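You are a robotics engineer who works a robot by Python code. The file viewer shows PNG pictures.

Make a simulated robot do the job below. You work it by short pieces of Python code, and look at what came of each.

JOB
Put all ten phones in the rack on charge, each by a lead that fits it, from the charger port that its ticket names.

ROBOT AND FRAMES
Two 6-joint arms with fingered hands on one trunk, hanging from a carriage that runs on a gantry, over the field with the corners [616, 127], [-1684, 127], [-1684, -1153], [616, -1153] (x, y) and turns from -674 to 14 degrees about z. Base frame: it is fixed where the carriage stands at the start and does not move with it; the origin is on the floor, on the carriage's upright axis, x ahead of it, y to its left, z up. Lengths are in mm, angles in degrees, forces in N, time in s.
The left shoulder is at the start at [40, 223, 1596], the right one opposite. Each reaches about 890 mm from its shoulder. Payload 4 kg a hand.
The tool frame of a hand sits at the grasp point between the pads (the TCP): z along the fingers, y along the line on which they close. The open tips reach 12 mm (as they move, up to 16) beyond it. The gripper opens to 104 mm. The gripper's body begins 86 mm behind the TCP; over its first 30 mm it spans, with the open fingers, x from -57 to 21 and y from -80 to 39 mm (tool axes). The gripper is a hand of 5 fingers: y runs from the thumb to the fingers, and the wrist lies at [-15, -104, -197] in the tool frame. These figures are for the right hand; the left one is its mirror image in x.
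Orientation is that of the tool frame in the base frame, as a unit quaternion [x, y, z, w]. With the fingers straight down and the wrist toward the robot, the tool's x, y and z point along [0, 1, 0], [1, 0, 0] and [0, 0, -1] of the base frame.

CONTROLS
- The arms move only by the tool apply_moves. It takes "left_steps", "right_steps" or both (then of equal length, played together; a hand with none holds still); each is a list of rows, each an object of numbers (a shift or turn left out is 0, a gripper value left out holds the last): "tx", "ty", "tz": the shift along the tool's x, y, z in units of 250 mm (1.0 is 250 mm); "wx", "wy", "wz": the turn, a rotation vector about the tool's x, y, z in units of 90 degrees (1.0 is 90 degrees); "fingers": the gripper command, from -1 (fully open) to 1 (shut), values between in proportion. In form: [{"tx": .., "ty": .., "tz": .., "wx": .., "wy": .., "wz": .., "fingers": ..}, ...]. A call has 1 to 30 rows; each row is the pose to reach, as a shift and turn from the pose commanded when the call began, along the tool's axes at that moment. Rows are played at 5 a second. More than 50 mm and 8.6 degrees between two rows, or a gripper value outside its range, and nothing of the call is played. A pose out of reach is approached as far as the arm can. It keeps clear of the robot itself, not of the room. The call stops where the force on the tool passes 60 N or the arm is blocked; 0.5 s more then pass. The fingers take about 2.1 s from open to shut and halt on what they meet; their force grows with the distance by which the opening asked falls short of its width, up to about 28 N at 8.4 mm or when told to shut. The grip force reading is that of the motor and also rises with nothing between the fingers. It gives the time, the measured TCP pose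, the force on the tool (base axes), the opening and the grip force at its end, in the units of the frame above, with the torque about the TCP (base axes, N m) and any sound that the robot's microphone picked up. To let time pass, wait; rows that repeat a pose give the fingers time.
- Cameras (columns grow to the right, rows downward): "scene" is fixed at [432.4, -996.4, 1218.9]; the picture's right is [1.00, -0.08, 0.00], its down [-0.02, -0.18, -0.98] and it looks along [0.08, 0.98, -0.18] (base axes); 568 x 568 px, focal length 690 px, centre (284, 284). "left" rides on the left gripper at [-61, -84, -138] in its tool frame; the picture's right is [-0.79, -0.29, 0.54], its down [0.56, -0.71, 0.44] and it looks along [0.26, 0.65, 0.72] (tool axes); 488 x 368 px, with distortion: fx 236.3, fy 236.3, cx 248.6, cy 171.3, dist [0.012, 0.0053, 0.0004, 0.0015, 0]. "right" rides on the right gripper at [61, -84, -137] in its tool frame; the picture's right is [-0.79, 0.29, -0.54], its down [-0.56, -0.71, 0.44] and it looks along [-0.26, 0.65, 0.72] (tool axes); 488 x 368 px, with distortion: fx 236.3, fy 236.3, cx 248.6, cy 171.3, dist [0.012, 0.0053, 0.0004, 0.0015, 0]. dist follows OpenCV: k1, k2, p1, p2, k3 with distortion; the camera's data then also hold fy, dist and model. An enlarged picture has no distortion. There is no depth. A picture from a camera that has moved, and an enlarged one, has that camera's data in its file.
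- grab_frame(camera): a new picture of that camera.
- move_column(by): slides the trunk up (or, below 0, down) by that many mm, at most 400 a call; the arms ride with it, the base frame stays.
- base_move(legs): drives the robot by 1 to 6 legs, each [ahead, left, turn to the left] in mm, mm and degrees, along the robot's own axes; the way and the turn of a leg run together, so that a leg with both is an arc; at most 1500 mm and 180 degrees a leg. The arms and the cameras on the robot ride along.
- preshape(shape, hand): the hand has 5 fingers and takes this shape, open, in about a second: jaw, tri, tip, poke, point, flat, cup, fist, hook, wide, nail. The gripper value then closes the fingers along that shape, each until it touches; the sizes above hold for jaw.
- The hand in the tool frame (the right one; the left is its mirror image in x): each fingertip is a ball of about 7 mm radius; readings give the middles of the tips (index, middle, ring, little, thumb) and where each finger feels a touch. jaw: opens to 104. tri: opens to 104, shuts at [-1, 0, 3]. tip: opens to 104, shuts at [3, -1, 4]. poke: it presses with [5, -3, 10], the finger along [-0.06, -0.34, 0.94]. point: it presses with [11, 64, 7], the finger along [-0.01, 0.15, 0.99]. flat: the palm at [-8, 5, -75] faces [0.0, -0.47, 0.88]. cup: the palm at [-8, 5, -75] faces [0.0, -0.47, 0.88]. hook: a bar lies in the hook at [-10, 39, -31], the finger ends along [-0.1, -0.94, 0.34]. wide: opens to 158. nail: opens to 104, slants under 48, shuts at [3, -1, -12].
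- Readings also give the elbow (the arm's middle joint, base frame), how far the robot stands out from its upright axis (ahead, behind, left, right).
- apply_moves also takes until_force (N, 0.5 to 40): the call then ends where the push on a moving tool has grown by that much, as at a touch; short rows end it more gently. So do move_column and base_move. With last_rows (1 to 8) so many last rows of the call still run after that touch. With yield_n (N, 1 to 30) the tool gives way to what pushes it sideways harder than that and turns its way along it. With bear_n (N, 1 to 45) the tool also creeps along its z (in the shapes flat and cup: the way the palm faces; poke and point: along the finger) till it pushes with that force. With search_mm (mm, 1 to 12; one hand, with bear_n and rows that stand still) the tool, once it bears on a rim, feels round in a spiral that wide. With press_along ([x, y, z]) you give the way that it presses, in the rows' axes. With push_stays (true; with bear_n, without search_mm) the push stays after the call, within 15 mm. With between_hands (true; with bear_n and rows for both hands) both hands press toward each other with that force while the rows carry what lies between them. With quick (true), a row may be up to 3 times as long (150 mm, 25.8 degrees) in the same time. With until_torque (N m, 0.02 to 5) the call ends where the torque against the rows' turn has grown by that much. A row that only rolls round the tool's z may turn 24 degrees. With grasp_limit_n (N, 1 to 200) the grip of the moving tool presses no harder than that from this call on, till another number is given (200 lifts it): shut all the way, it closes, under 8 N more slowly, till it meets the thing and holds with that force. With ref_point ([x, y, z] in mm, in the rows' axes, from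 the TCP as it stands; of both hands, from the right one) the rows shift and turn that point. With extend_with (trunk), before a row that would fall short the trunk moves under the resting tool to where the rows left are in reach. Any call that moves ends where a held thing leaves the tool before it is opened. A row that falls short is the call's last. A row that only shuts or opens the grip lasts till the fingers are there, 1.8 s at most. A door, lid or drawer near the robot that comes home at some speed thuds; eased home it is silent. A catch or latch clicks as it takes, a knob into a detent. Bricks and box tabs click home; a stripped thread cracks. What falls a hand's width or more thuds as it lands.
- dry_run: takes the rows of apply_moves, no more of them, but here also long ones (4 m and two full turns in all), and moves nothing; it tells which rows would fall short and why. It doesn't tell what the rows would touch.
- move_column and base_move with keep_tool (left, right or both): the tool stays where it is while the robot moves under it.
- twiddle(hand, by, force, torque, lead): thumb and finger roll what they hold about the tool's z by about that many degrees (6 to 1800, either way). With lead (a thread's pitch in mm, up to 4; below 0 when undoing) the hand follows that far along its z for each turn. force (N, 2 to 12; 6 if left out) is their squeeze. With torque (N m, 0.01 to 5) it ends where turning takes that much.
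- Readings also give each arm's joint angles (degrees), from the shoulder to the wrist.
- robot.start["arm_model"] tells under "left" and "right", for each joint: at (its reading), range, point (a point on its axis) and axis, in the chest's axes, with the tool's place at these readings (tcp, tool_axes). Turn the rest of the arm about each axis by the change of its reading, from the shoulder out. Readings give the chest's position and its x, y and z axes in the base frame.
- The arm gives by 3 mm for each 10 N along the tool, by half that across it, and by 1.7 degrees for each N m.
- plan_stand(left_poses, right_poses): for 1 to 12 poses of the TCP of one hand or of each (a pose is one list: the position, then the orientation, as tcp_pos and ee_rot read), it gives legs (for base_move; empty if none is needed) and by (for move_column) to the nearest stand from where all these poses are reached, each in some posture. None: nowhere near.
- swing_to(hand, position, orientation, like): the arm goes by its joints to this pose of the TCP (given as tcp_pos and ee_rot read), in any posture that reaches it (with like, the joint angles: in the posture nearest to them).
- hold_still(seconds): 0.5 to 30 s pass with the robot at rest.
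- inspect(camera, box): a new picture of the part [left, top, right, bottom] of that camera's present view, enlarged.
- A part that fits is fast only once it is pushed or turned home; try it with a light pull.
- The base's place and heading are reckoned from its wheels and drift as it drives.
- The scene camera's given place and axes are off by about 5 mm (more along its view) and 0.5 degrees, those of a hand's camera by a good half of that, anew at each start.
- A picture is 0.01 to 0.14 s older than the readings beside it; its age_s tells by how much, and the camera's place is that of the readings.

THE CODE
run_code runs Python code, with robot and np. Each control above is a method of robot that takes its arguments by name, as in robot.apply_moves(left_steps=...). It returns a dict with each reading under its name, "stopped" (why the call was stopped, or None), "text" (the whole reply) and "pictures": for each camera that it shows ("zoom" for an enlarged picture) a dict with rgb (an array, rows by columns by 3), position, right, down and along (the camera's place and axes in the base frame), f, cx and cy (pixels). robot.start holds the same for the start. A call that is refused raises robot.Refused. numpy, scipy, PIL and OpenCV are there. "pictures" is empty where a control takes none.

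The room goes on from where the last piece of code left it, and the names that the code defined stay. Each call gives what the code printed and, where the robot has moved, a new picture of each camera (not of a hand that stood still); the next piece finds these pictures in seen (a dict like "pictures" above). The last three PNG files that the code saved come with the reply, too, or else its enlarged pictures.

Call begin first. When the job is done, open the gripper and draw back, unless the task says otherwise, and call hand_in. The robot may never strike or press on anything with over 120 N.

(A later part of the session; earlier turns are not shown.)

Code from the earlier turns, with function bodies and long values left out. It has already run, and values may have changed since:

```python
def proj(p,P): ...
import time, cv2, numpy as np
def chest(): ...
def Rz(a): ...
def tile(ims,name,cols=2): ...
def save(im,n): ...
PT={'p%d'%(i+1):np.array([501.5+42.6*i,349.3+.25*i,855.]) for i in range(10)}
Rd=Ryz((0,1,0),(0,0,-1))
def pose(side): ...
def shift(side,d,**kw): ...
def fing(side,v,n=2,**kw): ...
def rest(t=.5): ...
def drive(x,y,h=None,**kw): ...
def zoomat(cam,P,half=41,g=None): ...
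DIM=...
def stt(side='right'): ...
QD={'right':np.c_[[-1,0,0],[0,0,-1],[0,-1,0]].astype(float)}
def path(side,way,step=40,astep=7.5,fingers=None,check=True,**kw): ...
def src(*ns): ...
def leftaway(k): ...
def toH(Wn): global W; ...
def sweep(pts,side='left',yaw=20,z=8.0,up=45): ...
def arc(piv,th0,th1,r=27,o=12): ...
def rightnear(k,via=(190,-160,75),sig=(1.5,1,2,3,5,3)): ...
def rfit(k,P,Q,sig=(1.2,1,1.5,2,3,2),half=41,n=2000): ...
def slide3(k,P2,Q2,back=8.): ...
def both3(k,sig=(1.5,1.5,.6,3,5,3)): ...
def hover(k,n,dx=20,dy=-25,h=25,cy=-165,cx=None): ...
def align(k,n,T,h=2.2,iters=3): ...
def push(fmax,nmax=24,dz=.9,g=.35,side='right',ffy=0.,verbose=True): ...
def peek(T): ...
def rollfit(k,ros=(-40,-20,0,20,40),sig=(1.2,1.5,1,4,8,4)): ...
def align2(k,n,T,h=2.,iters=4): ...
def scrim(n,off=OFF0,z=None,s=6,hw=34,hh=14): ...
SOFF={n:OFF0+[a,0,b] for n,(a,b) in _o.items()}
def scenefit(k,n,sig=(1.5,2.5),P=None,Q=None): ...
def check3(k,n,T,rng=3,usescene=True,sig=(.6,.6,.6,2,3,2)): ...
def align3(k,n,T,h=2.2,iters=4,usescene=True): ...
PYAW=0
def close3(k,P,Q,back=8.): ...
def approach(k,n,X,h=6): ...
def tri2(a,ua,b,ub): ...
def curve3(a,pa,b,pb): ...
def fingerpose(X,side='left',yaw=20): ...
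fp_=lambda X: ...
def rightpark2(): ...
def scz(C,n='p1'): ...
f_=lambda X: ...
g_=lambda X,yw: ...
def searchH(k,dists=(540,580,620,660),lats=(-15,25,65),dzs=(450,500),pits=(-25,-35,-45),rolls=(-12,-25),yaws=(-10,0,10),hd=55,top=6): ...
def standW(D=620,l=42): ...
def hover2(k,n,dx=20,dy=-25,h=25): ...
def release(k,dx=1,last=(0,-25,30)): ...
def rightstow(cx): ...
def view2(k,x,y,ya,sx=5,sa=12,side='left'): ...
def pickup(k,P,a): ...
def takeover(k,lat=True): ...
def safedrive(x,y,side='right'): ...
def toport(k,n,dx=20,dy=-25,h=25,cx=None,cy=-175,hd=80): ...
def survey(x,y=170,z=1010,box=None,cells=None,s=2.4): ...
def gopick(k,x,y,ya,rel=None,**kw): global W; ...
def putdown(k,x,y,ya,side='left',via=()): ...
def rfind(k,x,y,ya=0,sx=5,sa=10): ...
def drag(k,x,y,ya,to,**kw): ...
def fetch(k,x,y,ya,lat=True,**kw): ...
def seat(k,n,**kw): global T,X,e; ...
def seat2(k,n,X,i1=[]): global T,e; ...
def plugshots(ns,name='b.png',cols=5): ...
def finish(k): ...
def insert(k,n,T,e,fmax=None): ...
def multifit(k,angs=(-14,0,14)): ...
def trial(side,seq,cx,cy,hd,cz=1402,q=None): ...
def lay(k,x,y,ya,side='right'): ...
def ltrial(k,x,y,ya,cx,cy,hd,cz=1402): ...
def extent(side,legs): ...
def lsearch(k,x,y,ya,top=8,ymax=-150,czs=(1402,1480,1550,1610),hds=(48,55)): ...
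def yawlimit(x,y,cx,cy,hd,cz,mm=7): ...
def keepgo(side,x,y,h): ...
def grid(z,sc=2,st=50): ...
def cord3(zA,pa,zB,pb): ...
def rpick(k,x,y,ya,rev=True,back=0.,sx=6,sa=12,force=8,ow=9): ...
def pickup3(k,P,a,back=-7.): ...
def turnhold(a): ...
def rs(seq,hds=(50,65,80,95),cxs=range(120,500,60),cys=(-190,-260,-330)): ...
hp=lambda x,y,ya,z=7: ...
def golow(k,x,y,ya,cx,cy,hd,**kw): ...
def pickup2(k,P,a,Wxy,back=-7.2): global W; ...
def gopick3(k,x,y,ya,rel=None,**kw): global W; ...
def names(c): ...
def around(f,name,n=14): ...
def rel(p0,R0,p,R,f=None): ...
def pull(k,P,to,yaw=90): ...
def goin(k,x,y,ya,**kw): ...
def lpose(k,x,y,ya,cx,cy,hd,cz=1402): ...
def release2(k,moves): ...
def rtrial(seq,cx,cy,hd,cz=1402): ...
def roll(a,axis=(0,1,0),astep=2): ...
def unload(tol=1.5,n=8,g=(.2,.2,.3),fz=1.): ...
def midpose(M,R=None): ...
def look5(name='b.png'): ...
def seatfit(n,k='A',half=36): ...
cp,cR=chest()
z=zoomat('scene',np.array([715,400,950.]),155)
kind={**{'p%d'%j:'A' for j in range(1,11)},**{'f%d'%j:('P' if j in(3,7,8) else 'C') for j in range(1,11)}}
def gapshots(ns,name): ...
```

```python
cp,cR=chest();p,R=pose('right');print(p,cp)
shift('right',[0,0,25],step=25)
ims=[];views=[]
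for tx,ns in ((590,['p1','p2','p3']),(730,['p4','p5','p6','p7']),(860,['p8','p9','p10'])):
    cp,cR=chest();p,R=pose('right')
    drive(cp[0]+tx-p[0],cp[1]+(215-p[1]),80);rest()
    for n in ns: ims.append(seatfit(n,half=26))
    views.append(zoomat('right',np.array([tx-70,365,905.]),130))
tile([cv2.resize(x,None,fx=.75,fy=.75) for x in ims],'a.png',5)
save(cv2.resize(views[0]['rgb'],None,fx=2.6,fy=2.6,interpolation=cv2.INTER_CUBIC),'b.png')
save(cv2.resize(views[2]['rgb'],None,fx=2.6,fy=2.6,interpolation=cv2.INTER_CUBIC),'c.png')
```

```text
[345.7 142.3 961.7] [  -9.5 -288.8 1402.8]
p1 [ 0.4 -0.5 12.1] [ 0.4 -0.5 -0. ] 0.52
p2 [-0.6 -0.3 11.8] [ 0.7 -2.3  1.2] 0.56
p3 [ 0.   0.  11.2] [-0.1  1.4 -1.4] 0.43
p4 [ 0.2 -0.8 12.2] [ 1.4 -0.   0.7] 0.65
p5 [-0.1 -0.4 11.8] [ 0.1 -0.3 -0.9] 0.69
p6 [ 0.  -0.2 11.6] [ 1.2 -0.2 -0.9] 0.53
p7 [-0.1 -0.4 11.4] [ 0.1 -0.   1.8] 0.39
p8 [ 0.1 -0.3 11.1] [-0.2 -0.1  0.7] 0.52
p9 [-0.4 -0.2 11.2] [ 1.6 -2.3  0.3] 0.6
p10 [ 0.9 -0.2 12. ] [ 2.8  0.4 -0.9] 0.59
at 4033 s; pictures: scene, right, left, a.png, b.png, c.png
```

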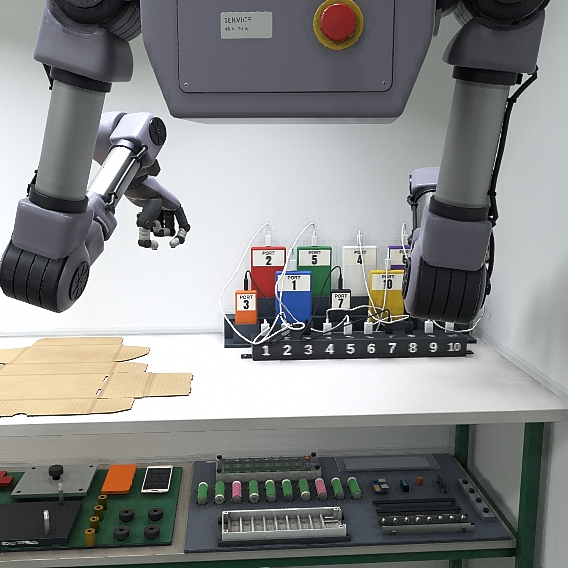

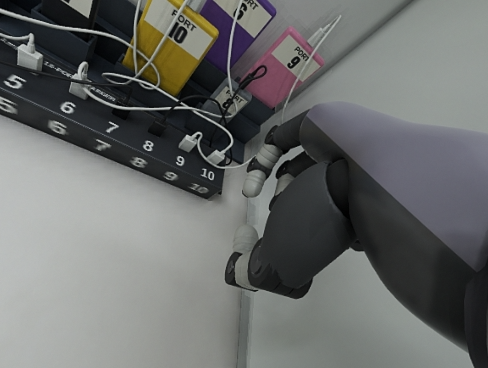

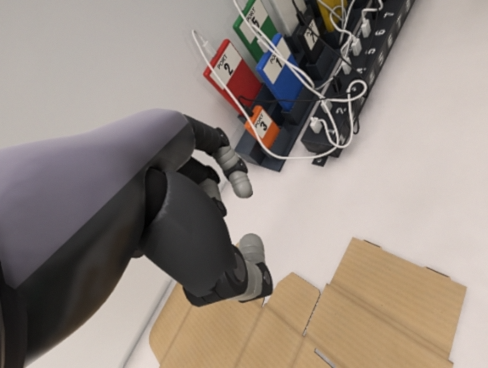

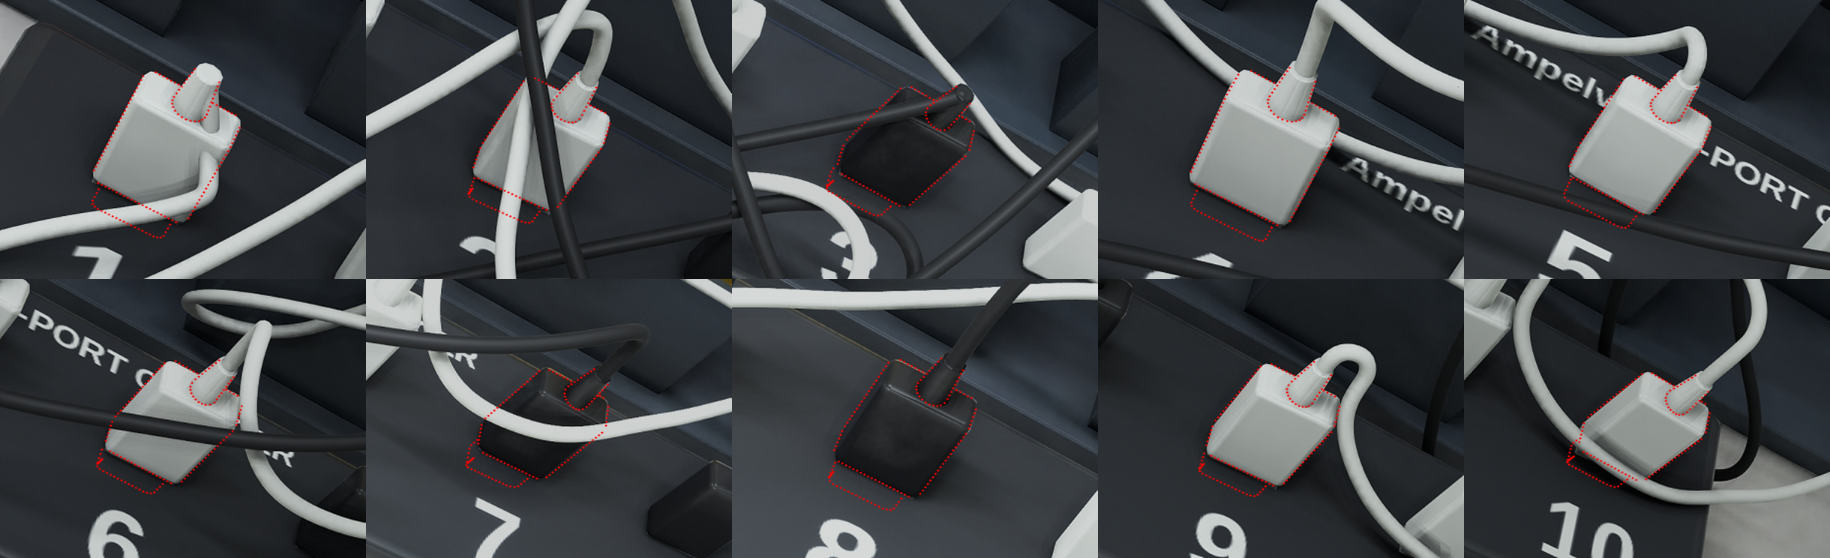

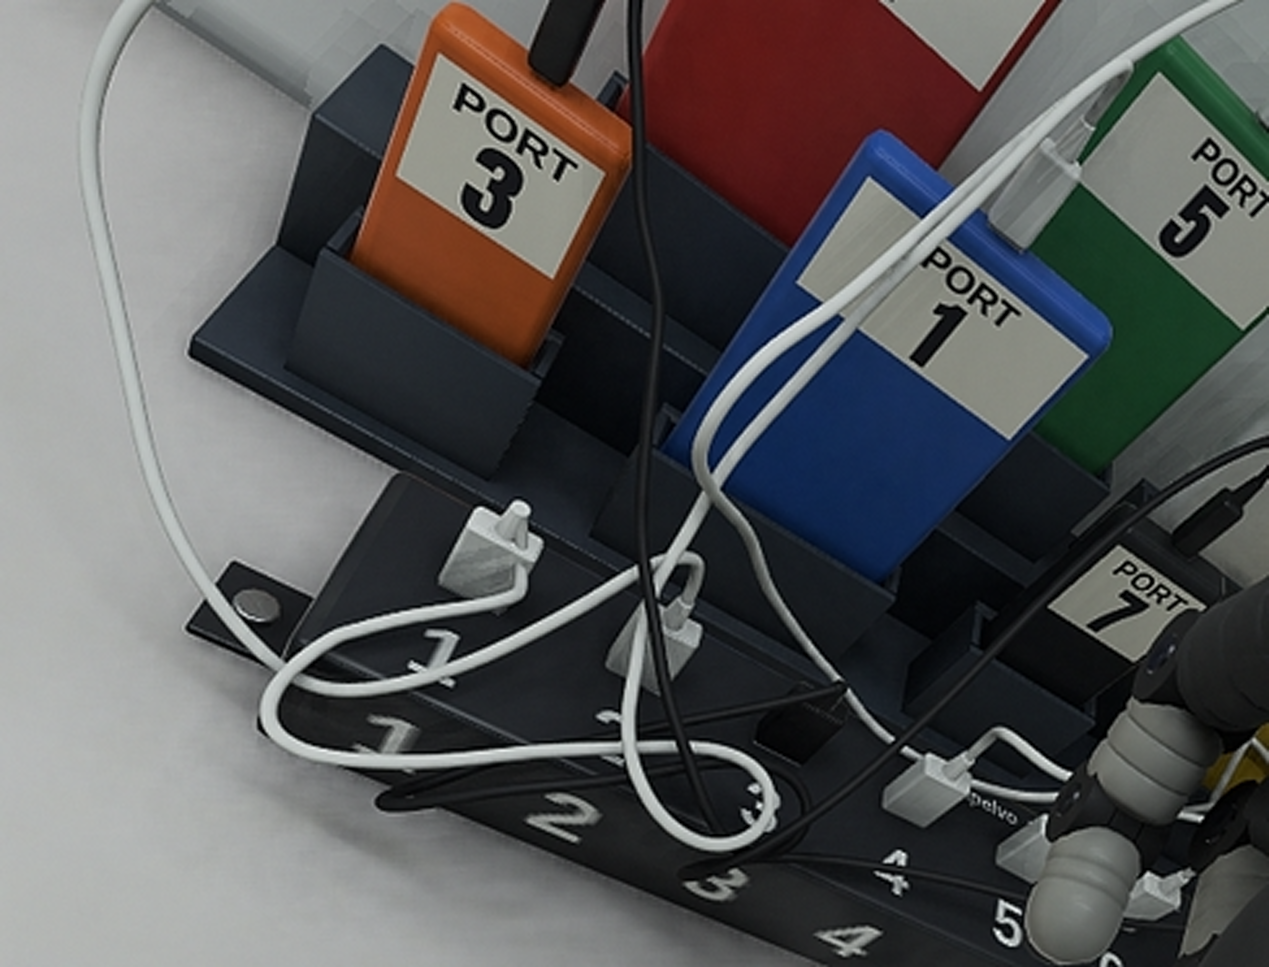

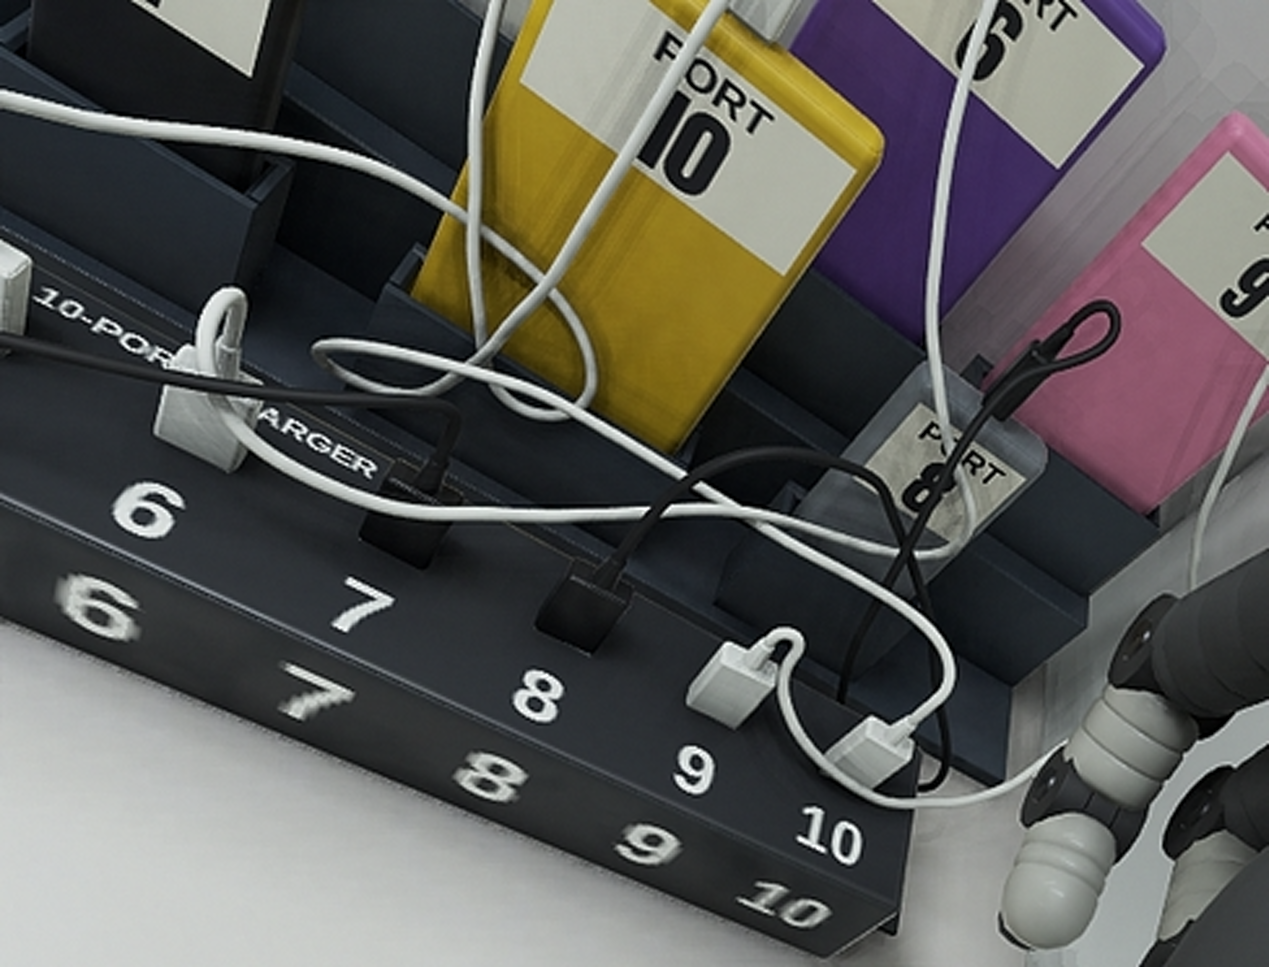

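```python
cp,cR=chest();drive(cp[0]-120,cp[1]-60,80);drive(-20,-420,80)
fing('right',-1,n=10);fing('left',-1,n=10)
r=robot.hold_still(seconds=10);print(r.get('heard'),r['right_tcp_pos'],r['left_tcp_pos'],r['right_grip_width'],r['left_grip_width'],r['right_contact_force'],r['left_contact_force'])
plugshots(['p%d'%j for j in range(1,11)]+['f%d'%j for j in range(1,11)],'a.png')
z=zoomat('scene',np.array([715,400,950.]),155);save(cv2.resize(z['rgb'],None,fx=2.2,fy=2.2,interpolation=cv2.INTER_CUBIC),'c.png')
a0=robot.start['pictures']['scene']['rgb'];a1=robot.grab_frame(camera='scene')['pictures']['scene']['rgb'];save(np.hstack([a0,a1]),'b.png')
```

```text
None [331.0, 9.2, 984.8] [-212.6, 35.3, 1050.2] 96.7 99.7 [-0.1, 1.0, 0.6] [-0.3, 0.4, -0.4]
at 4060 s; pictures: scene, right, left, a.png, c.png, b.png
```

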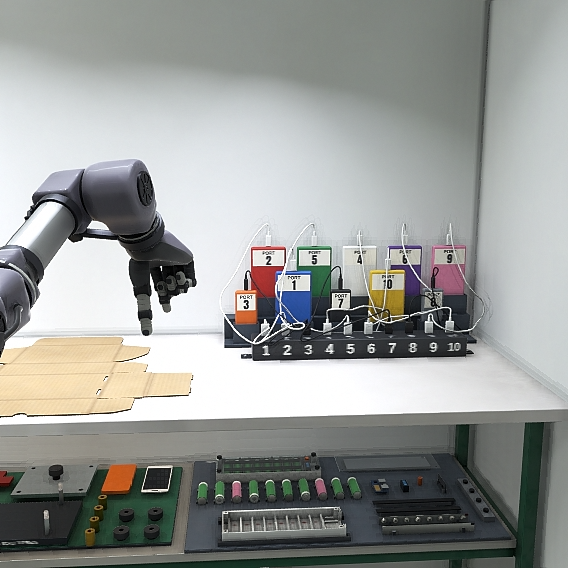

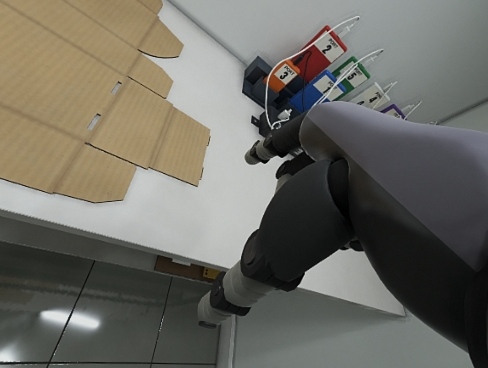

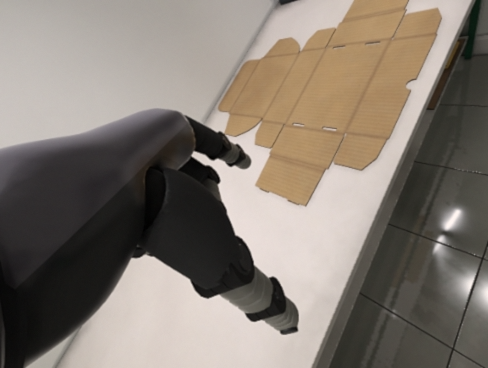

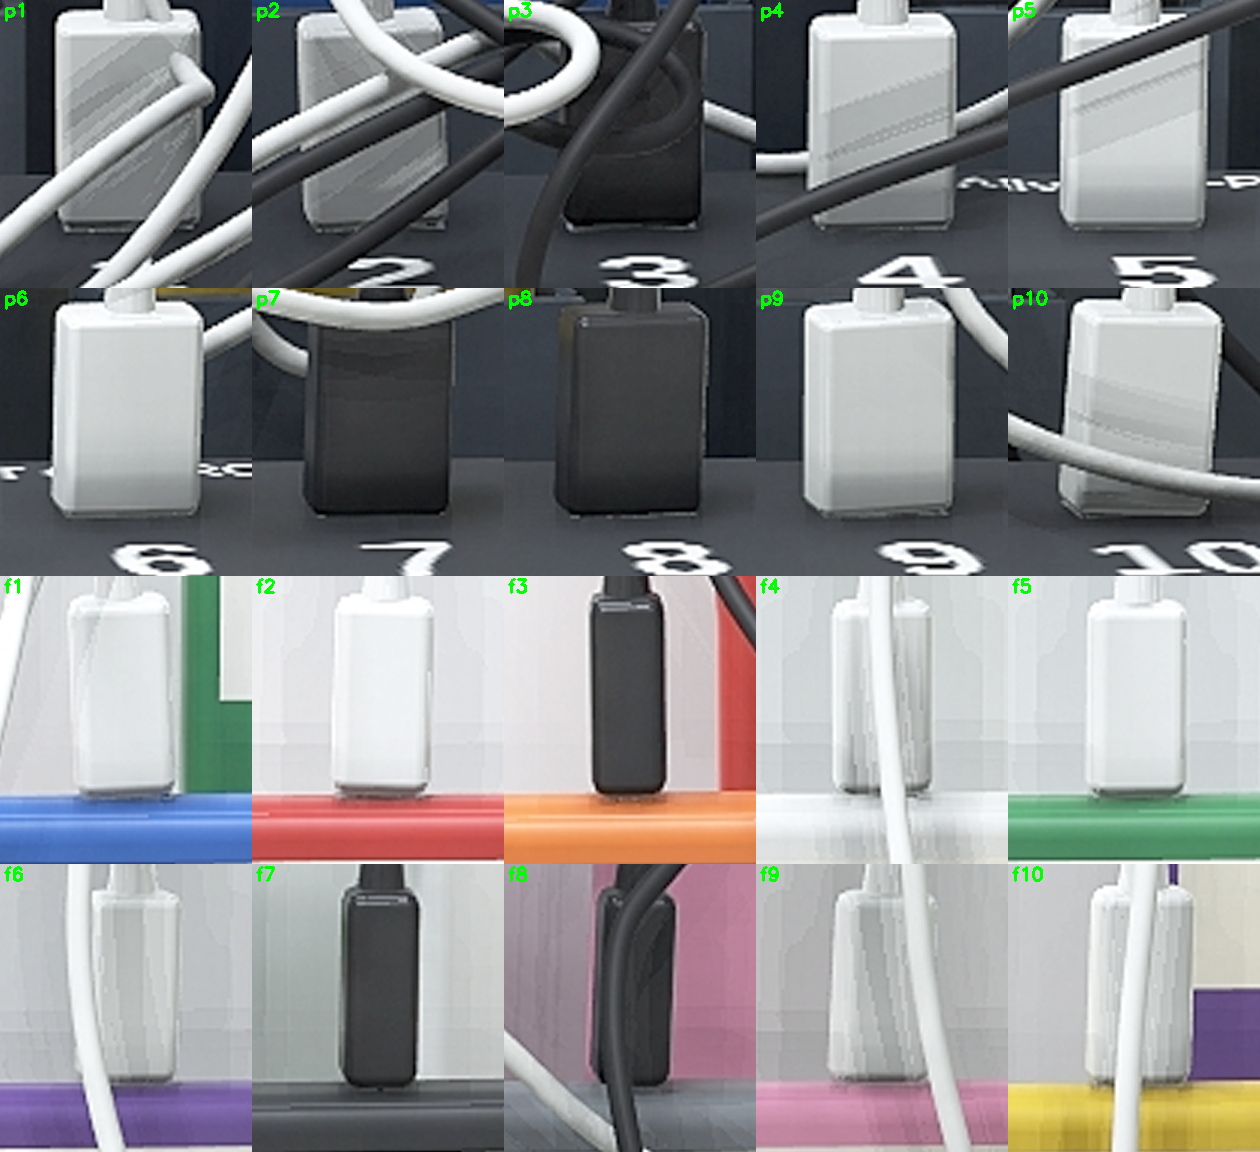

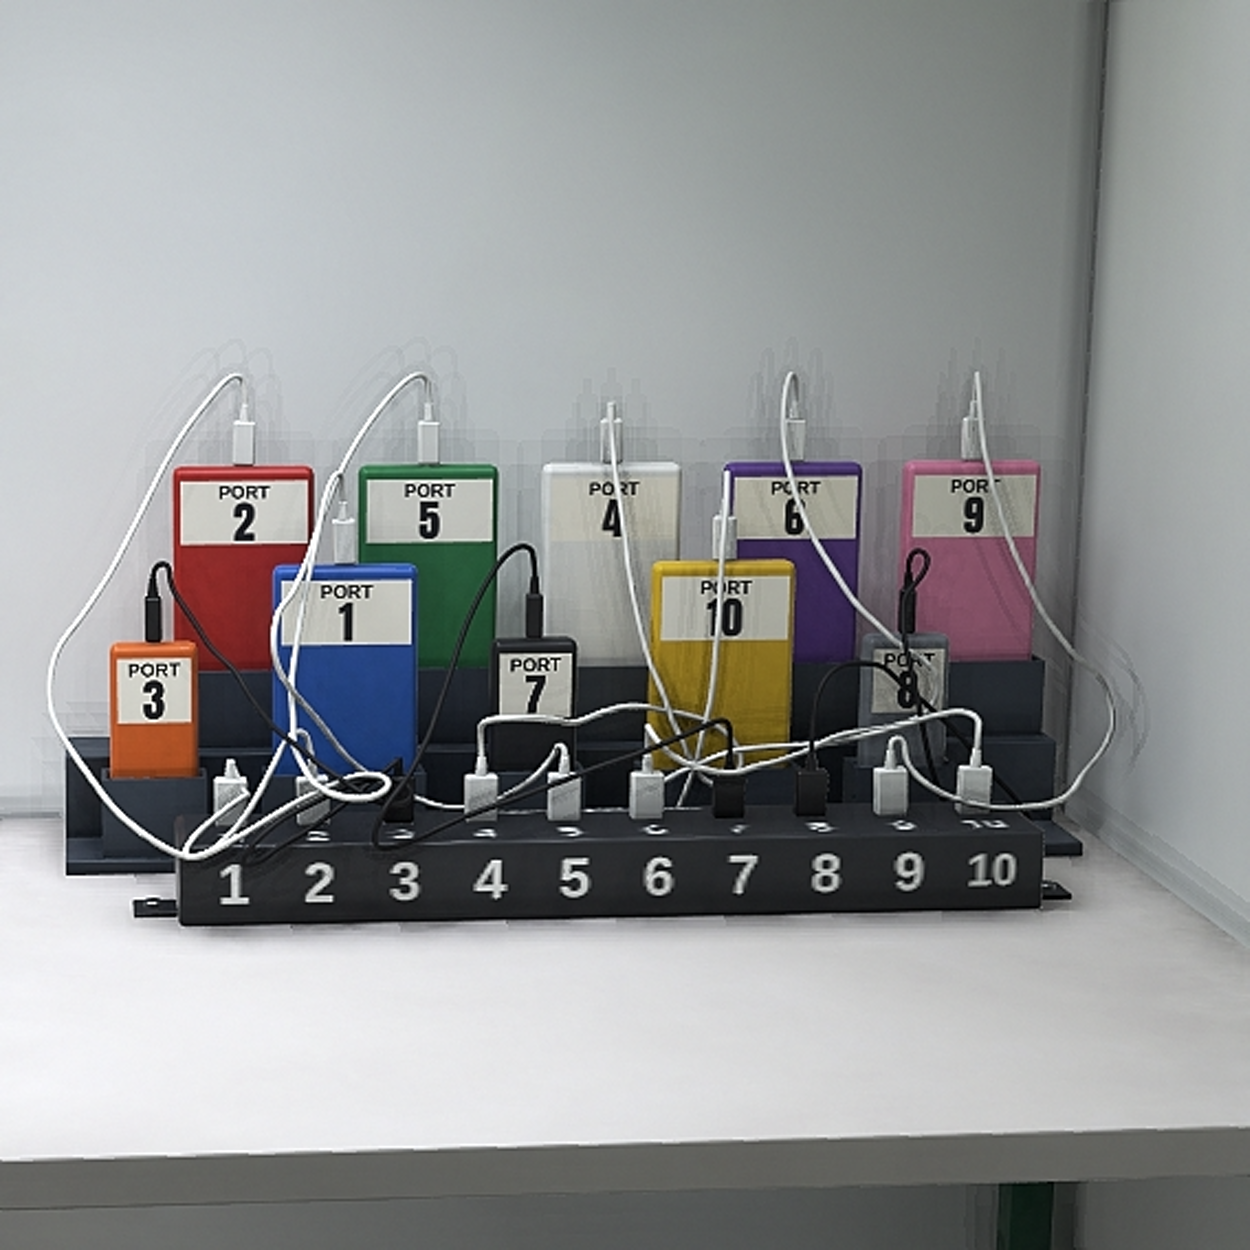

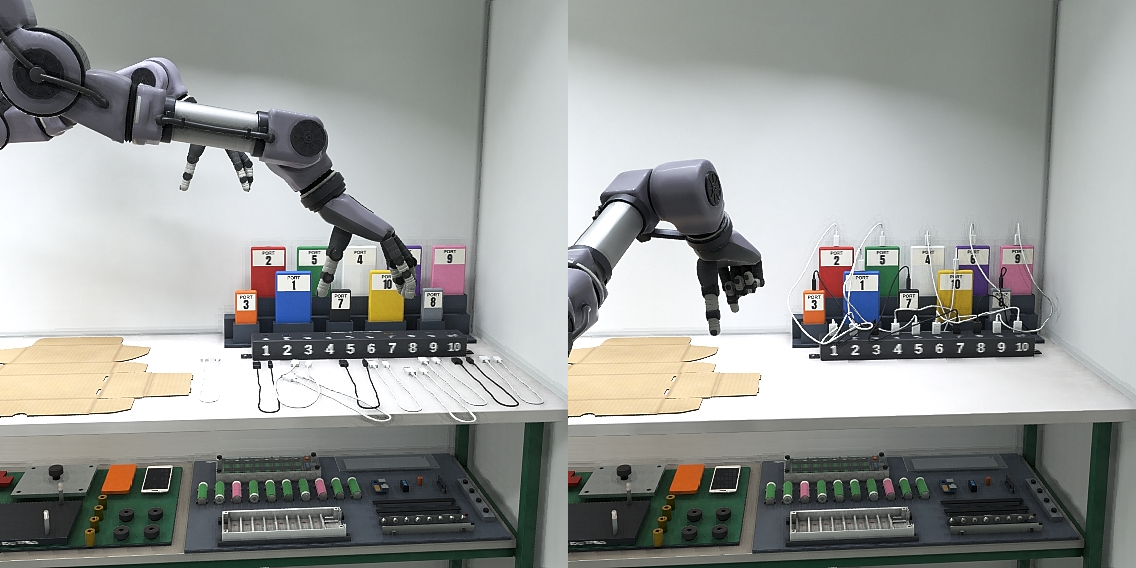

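Request:
hand_in()

```text
Handed in.
```

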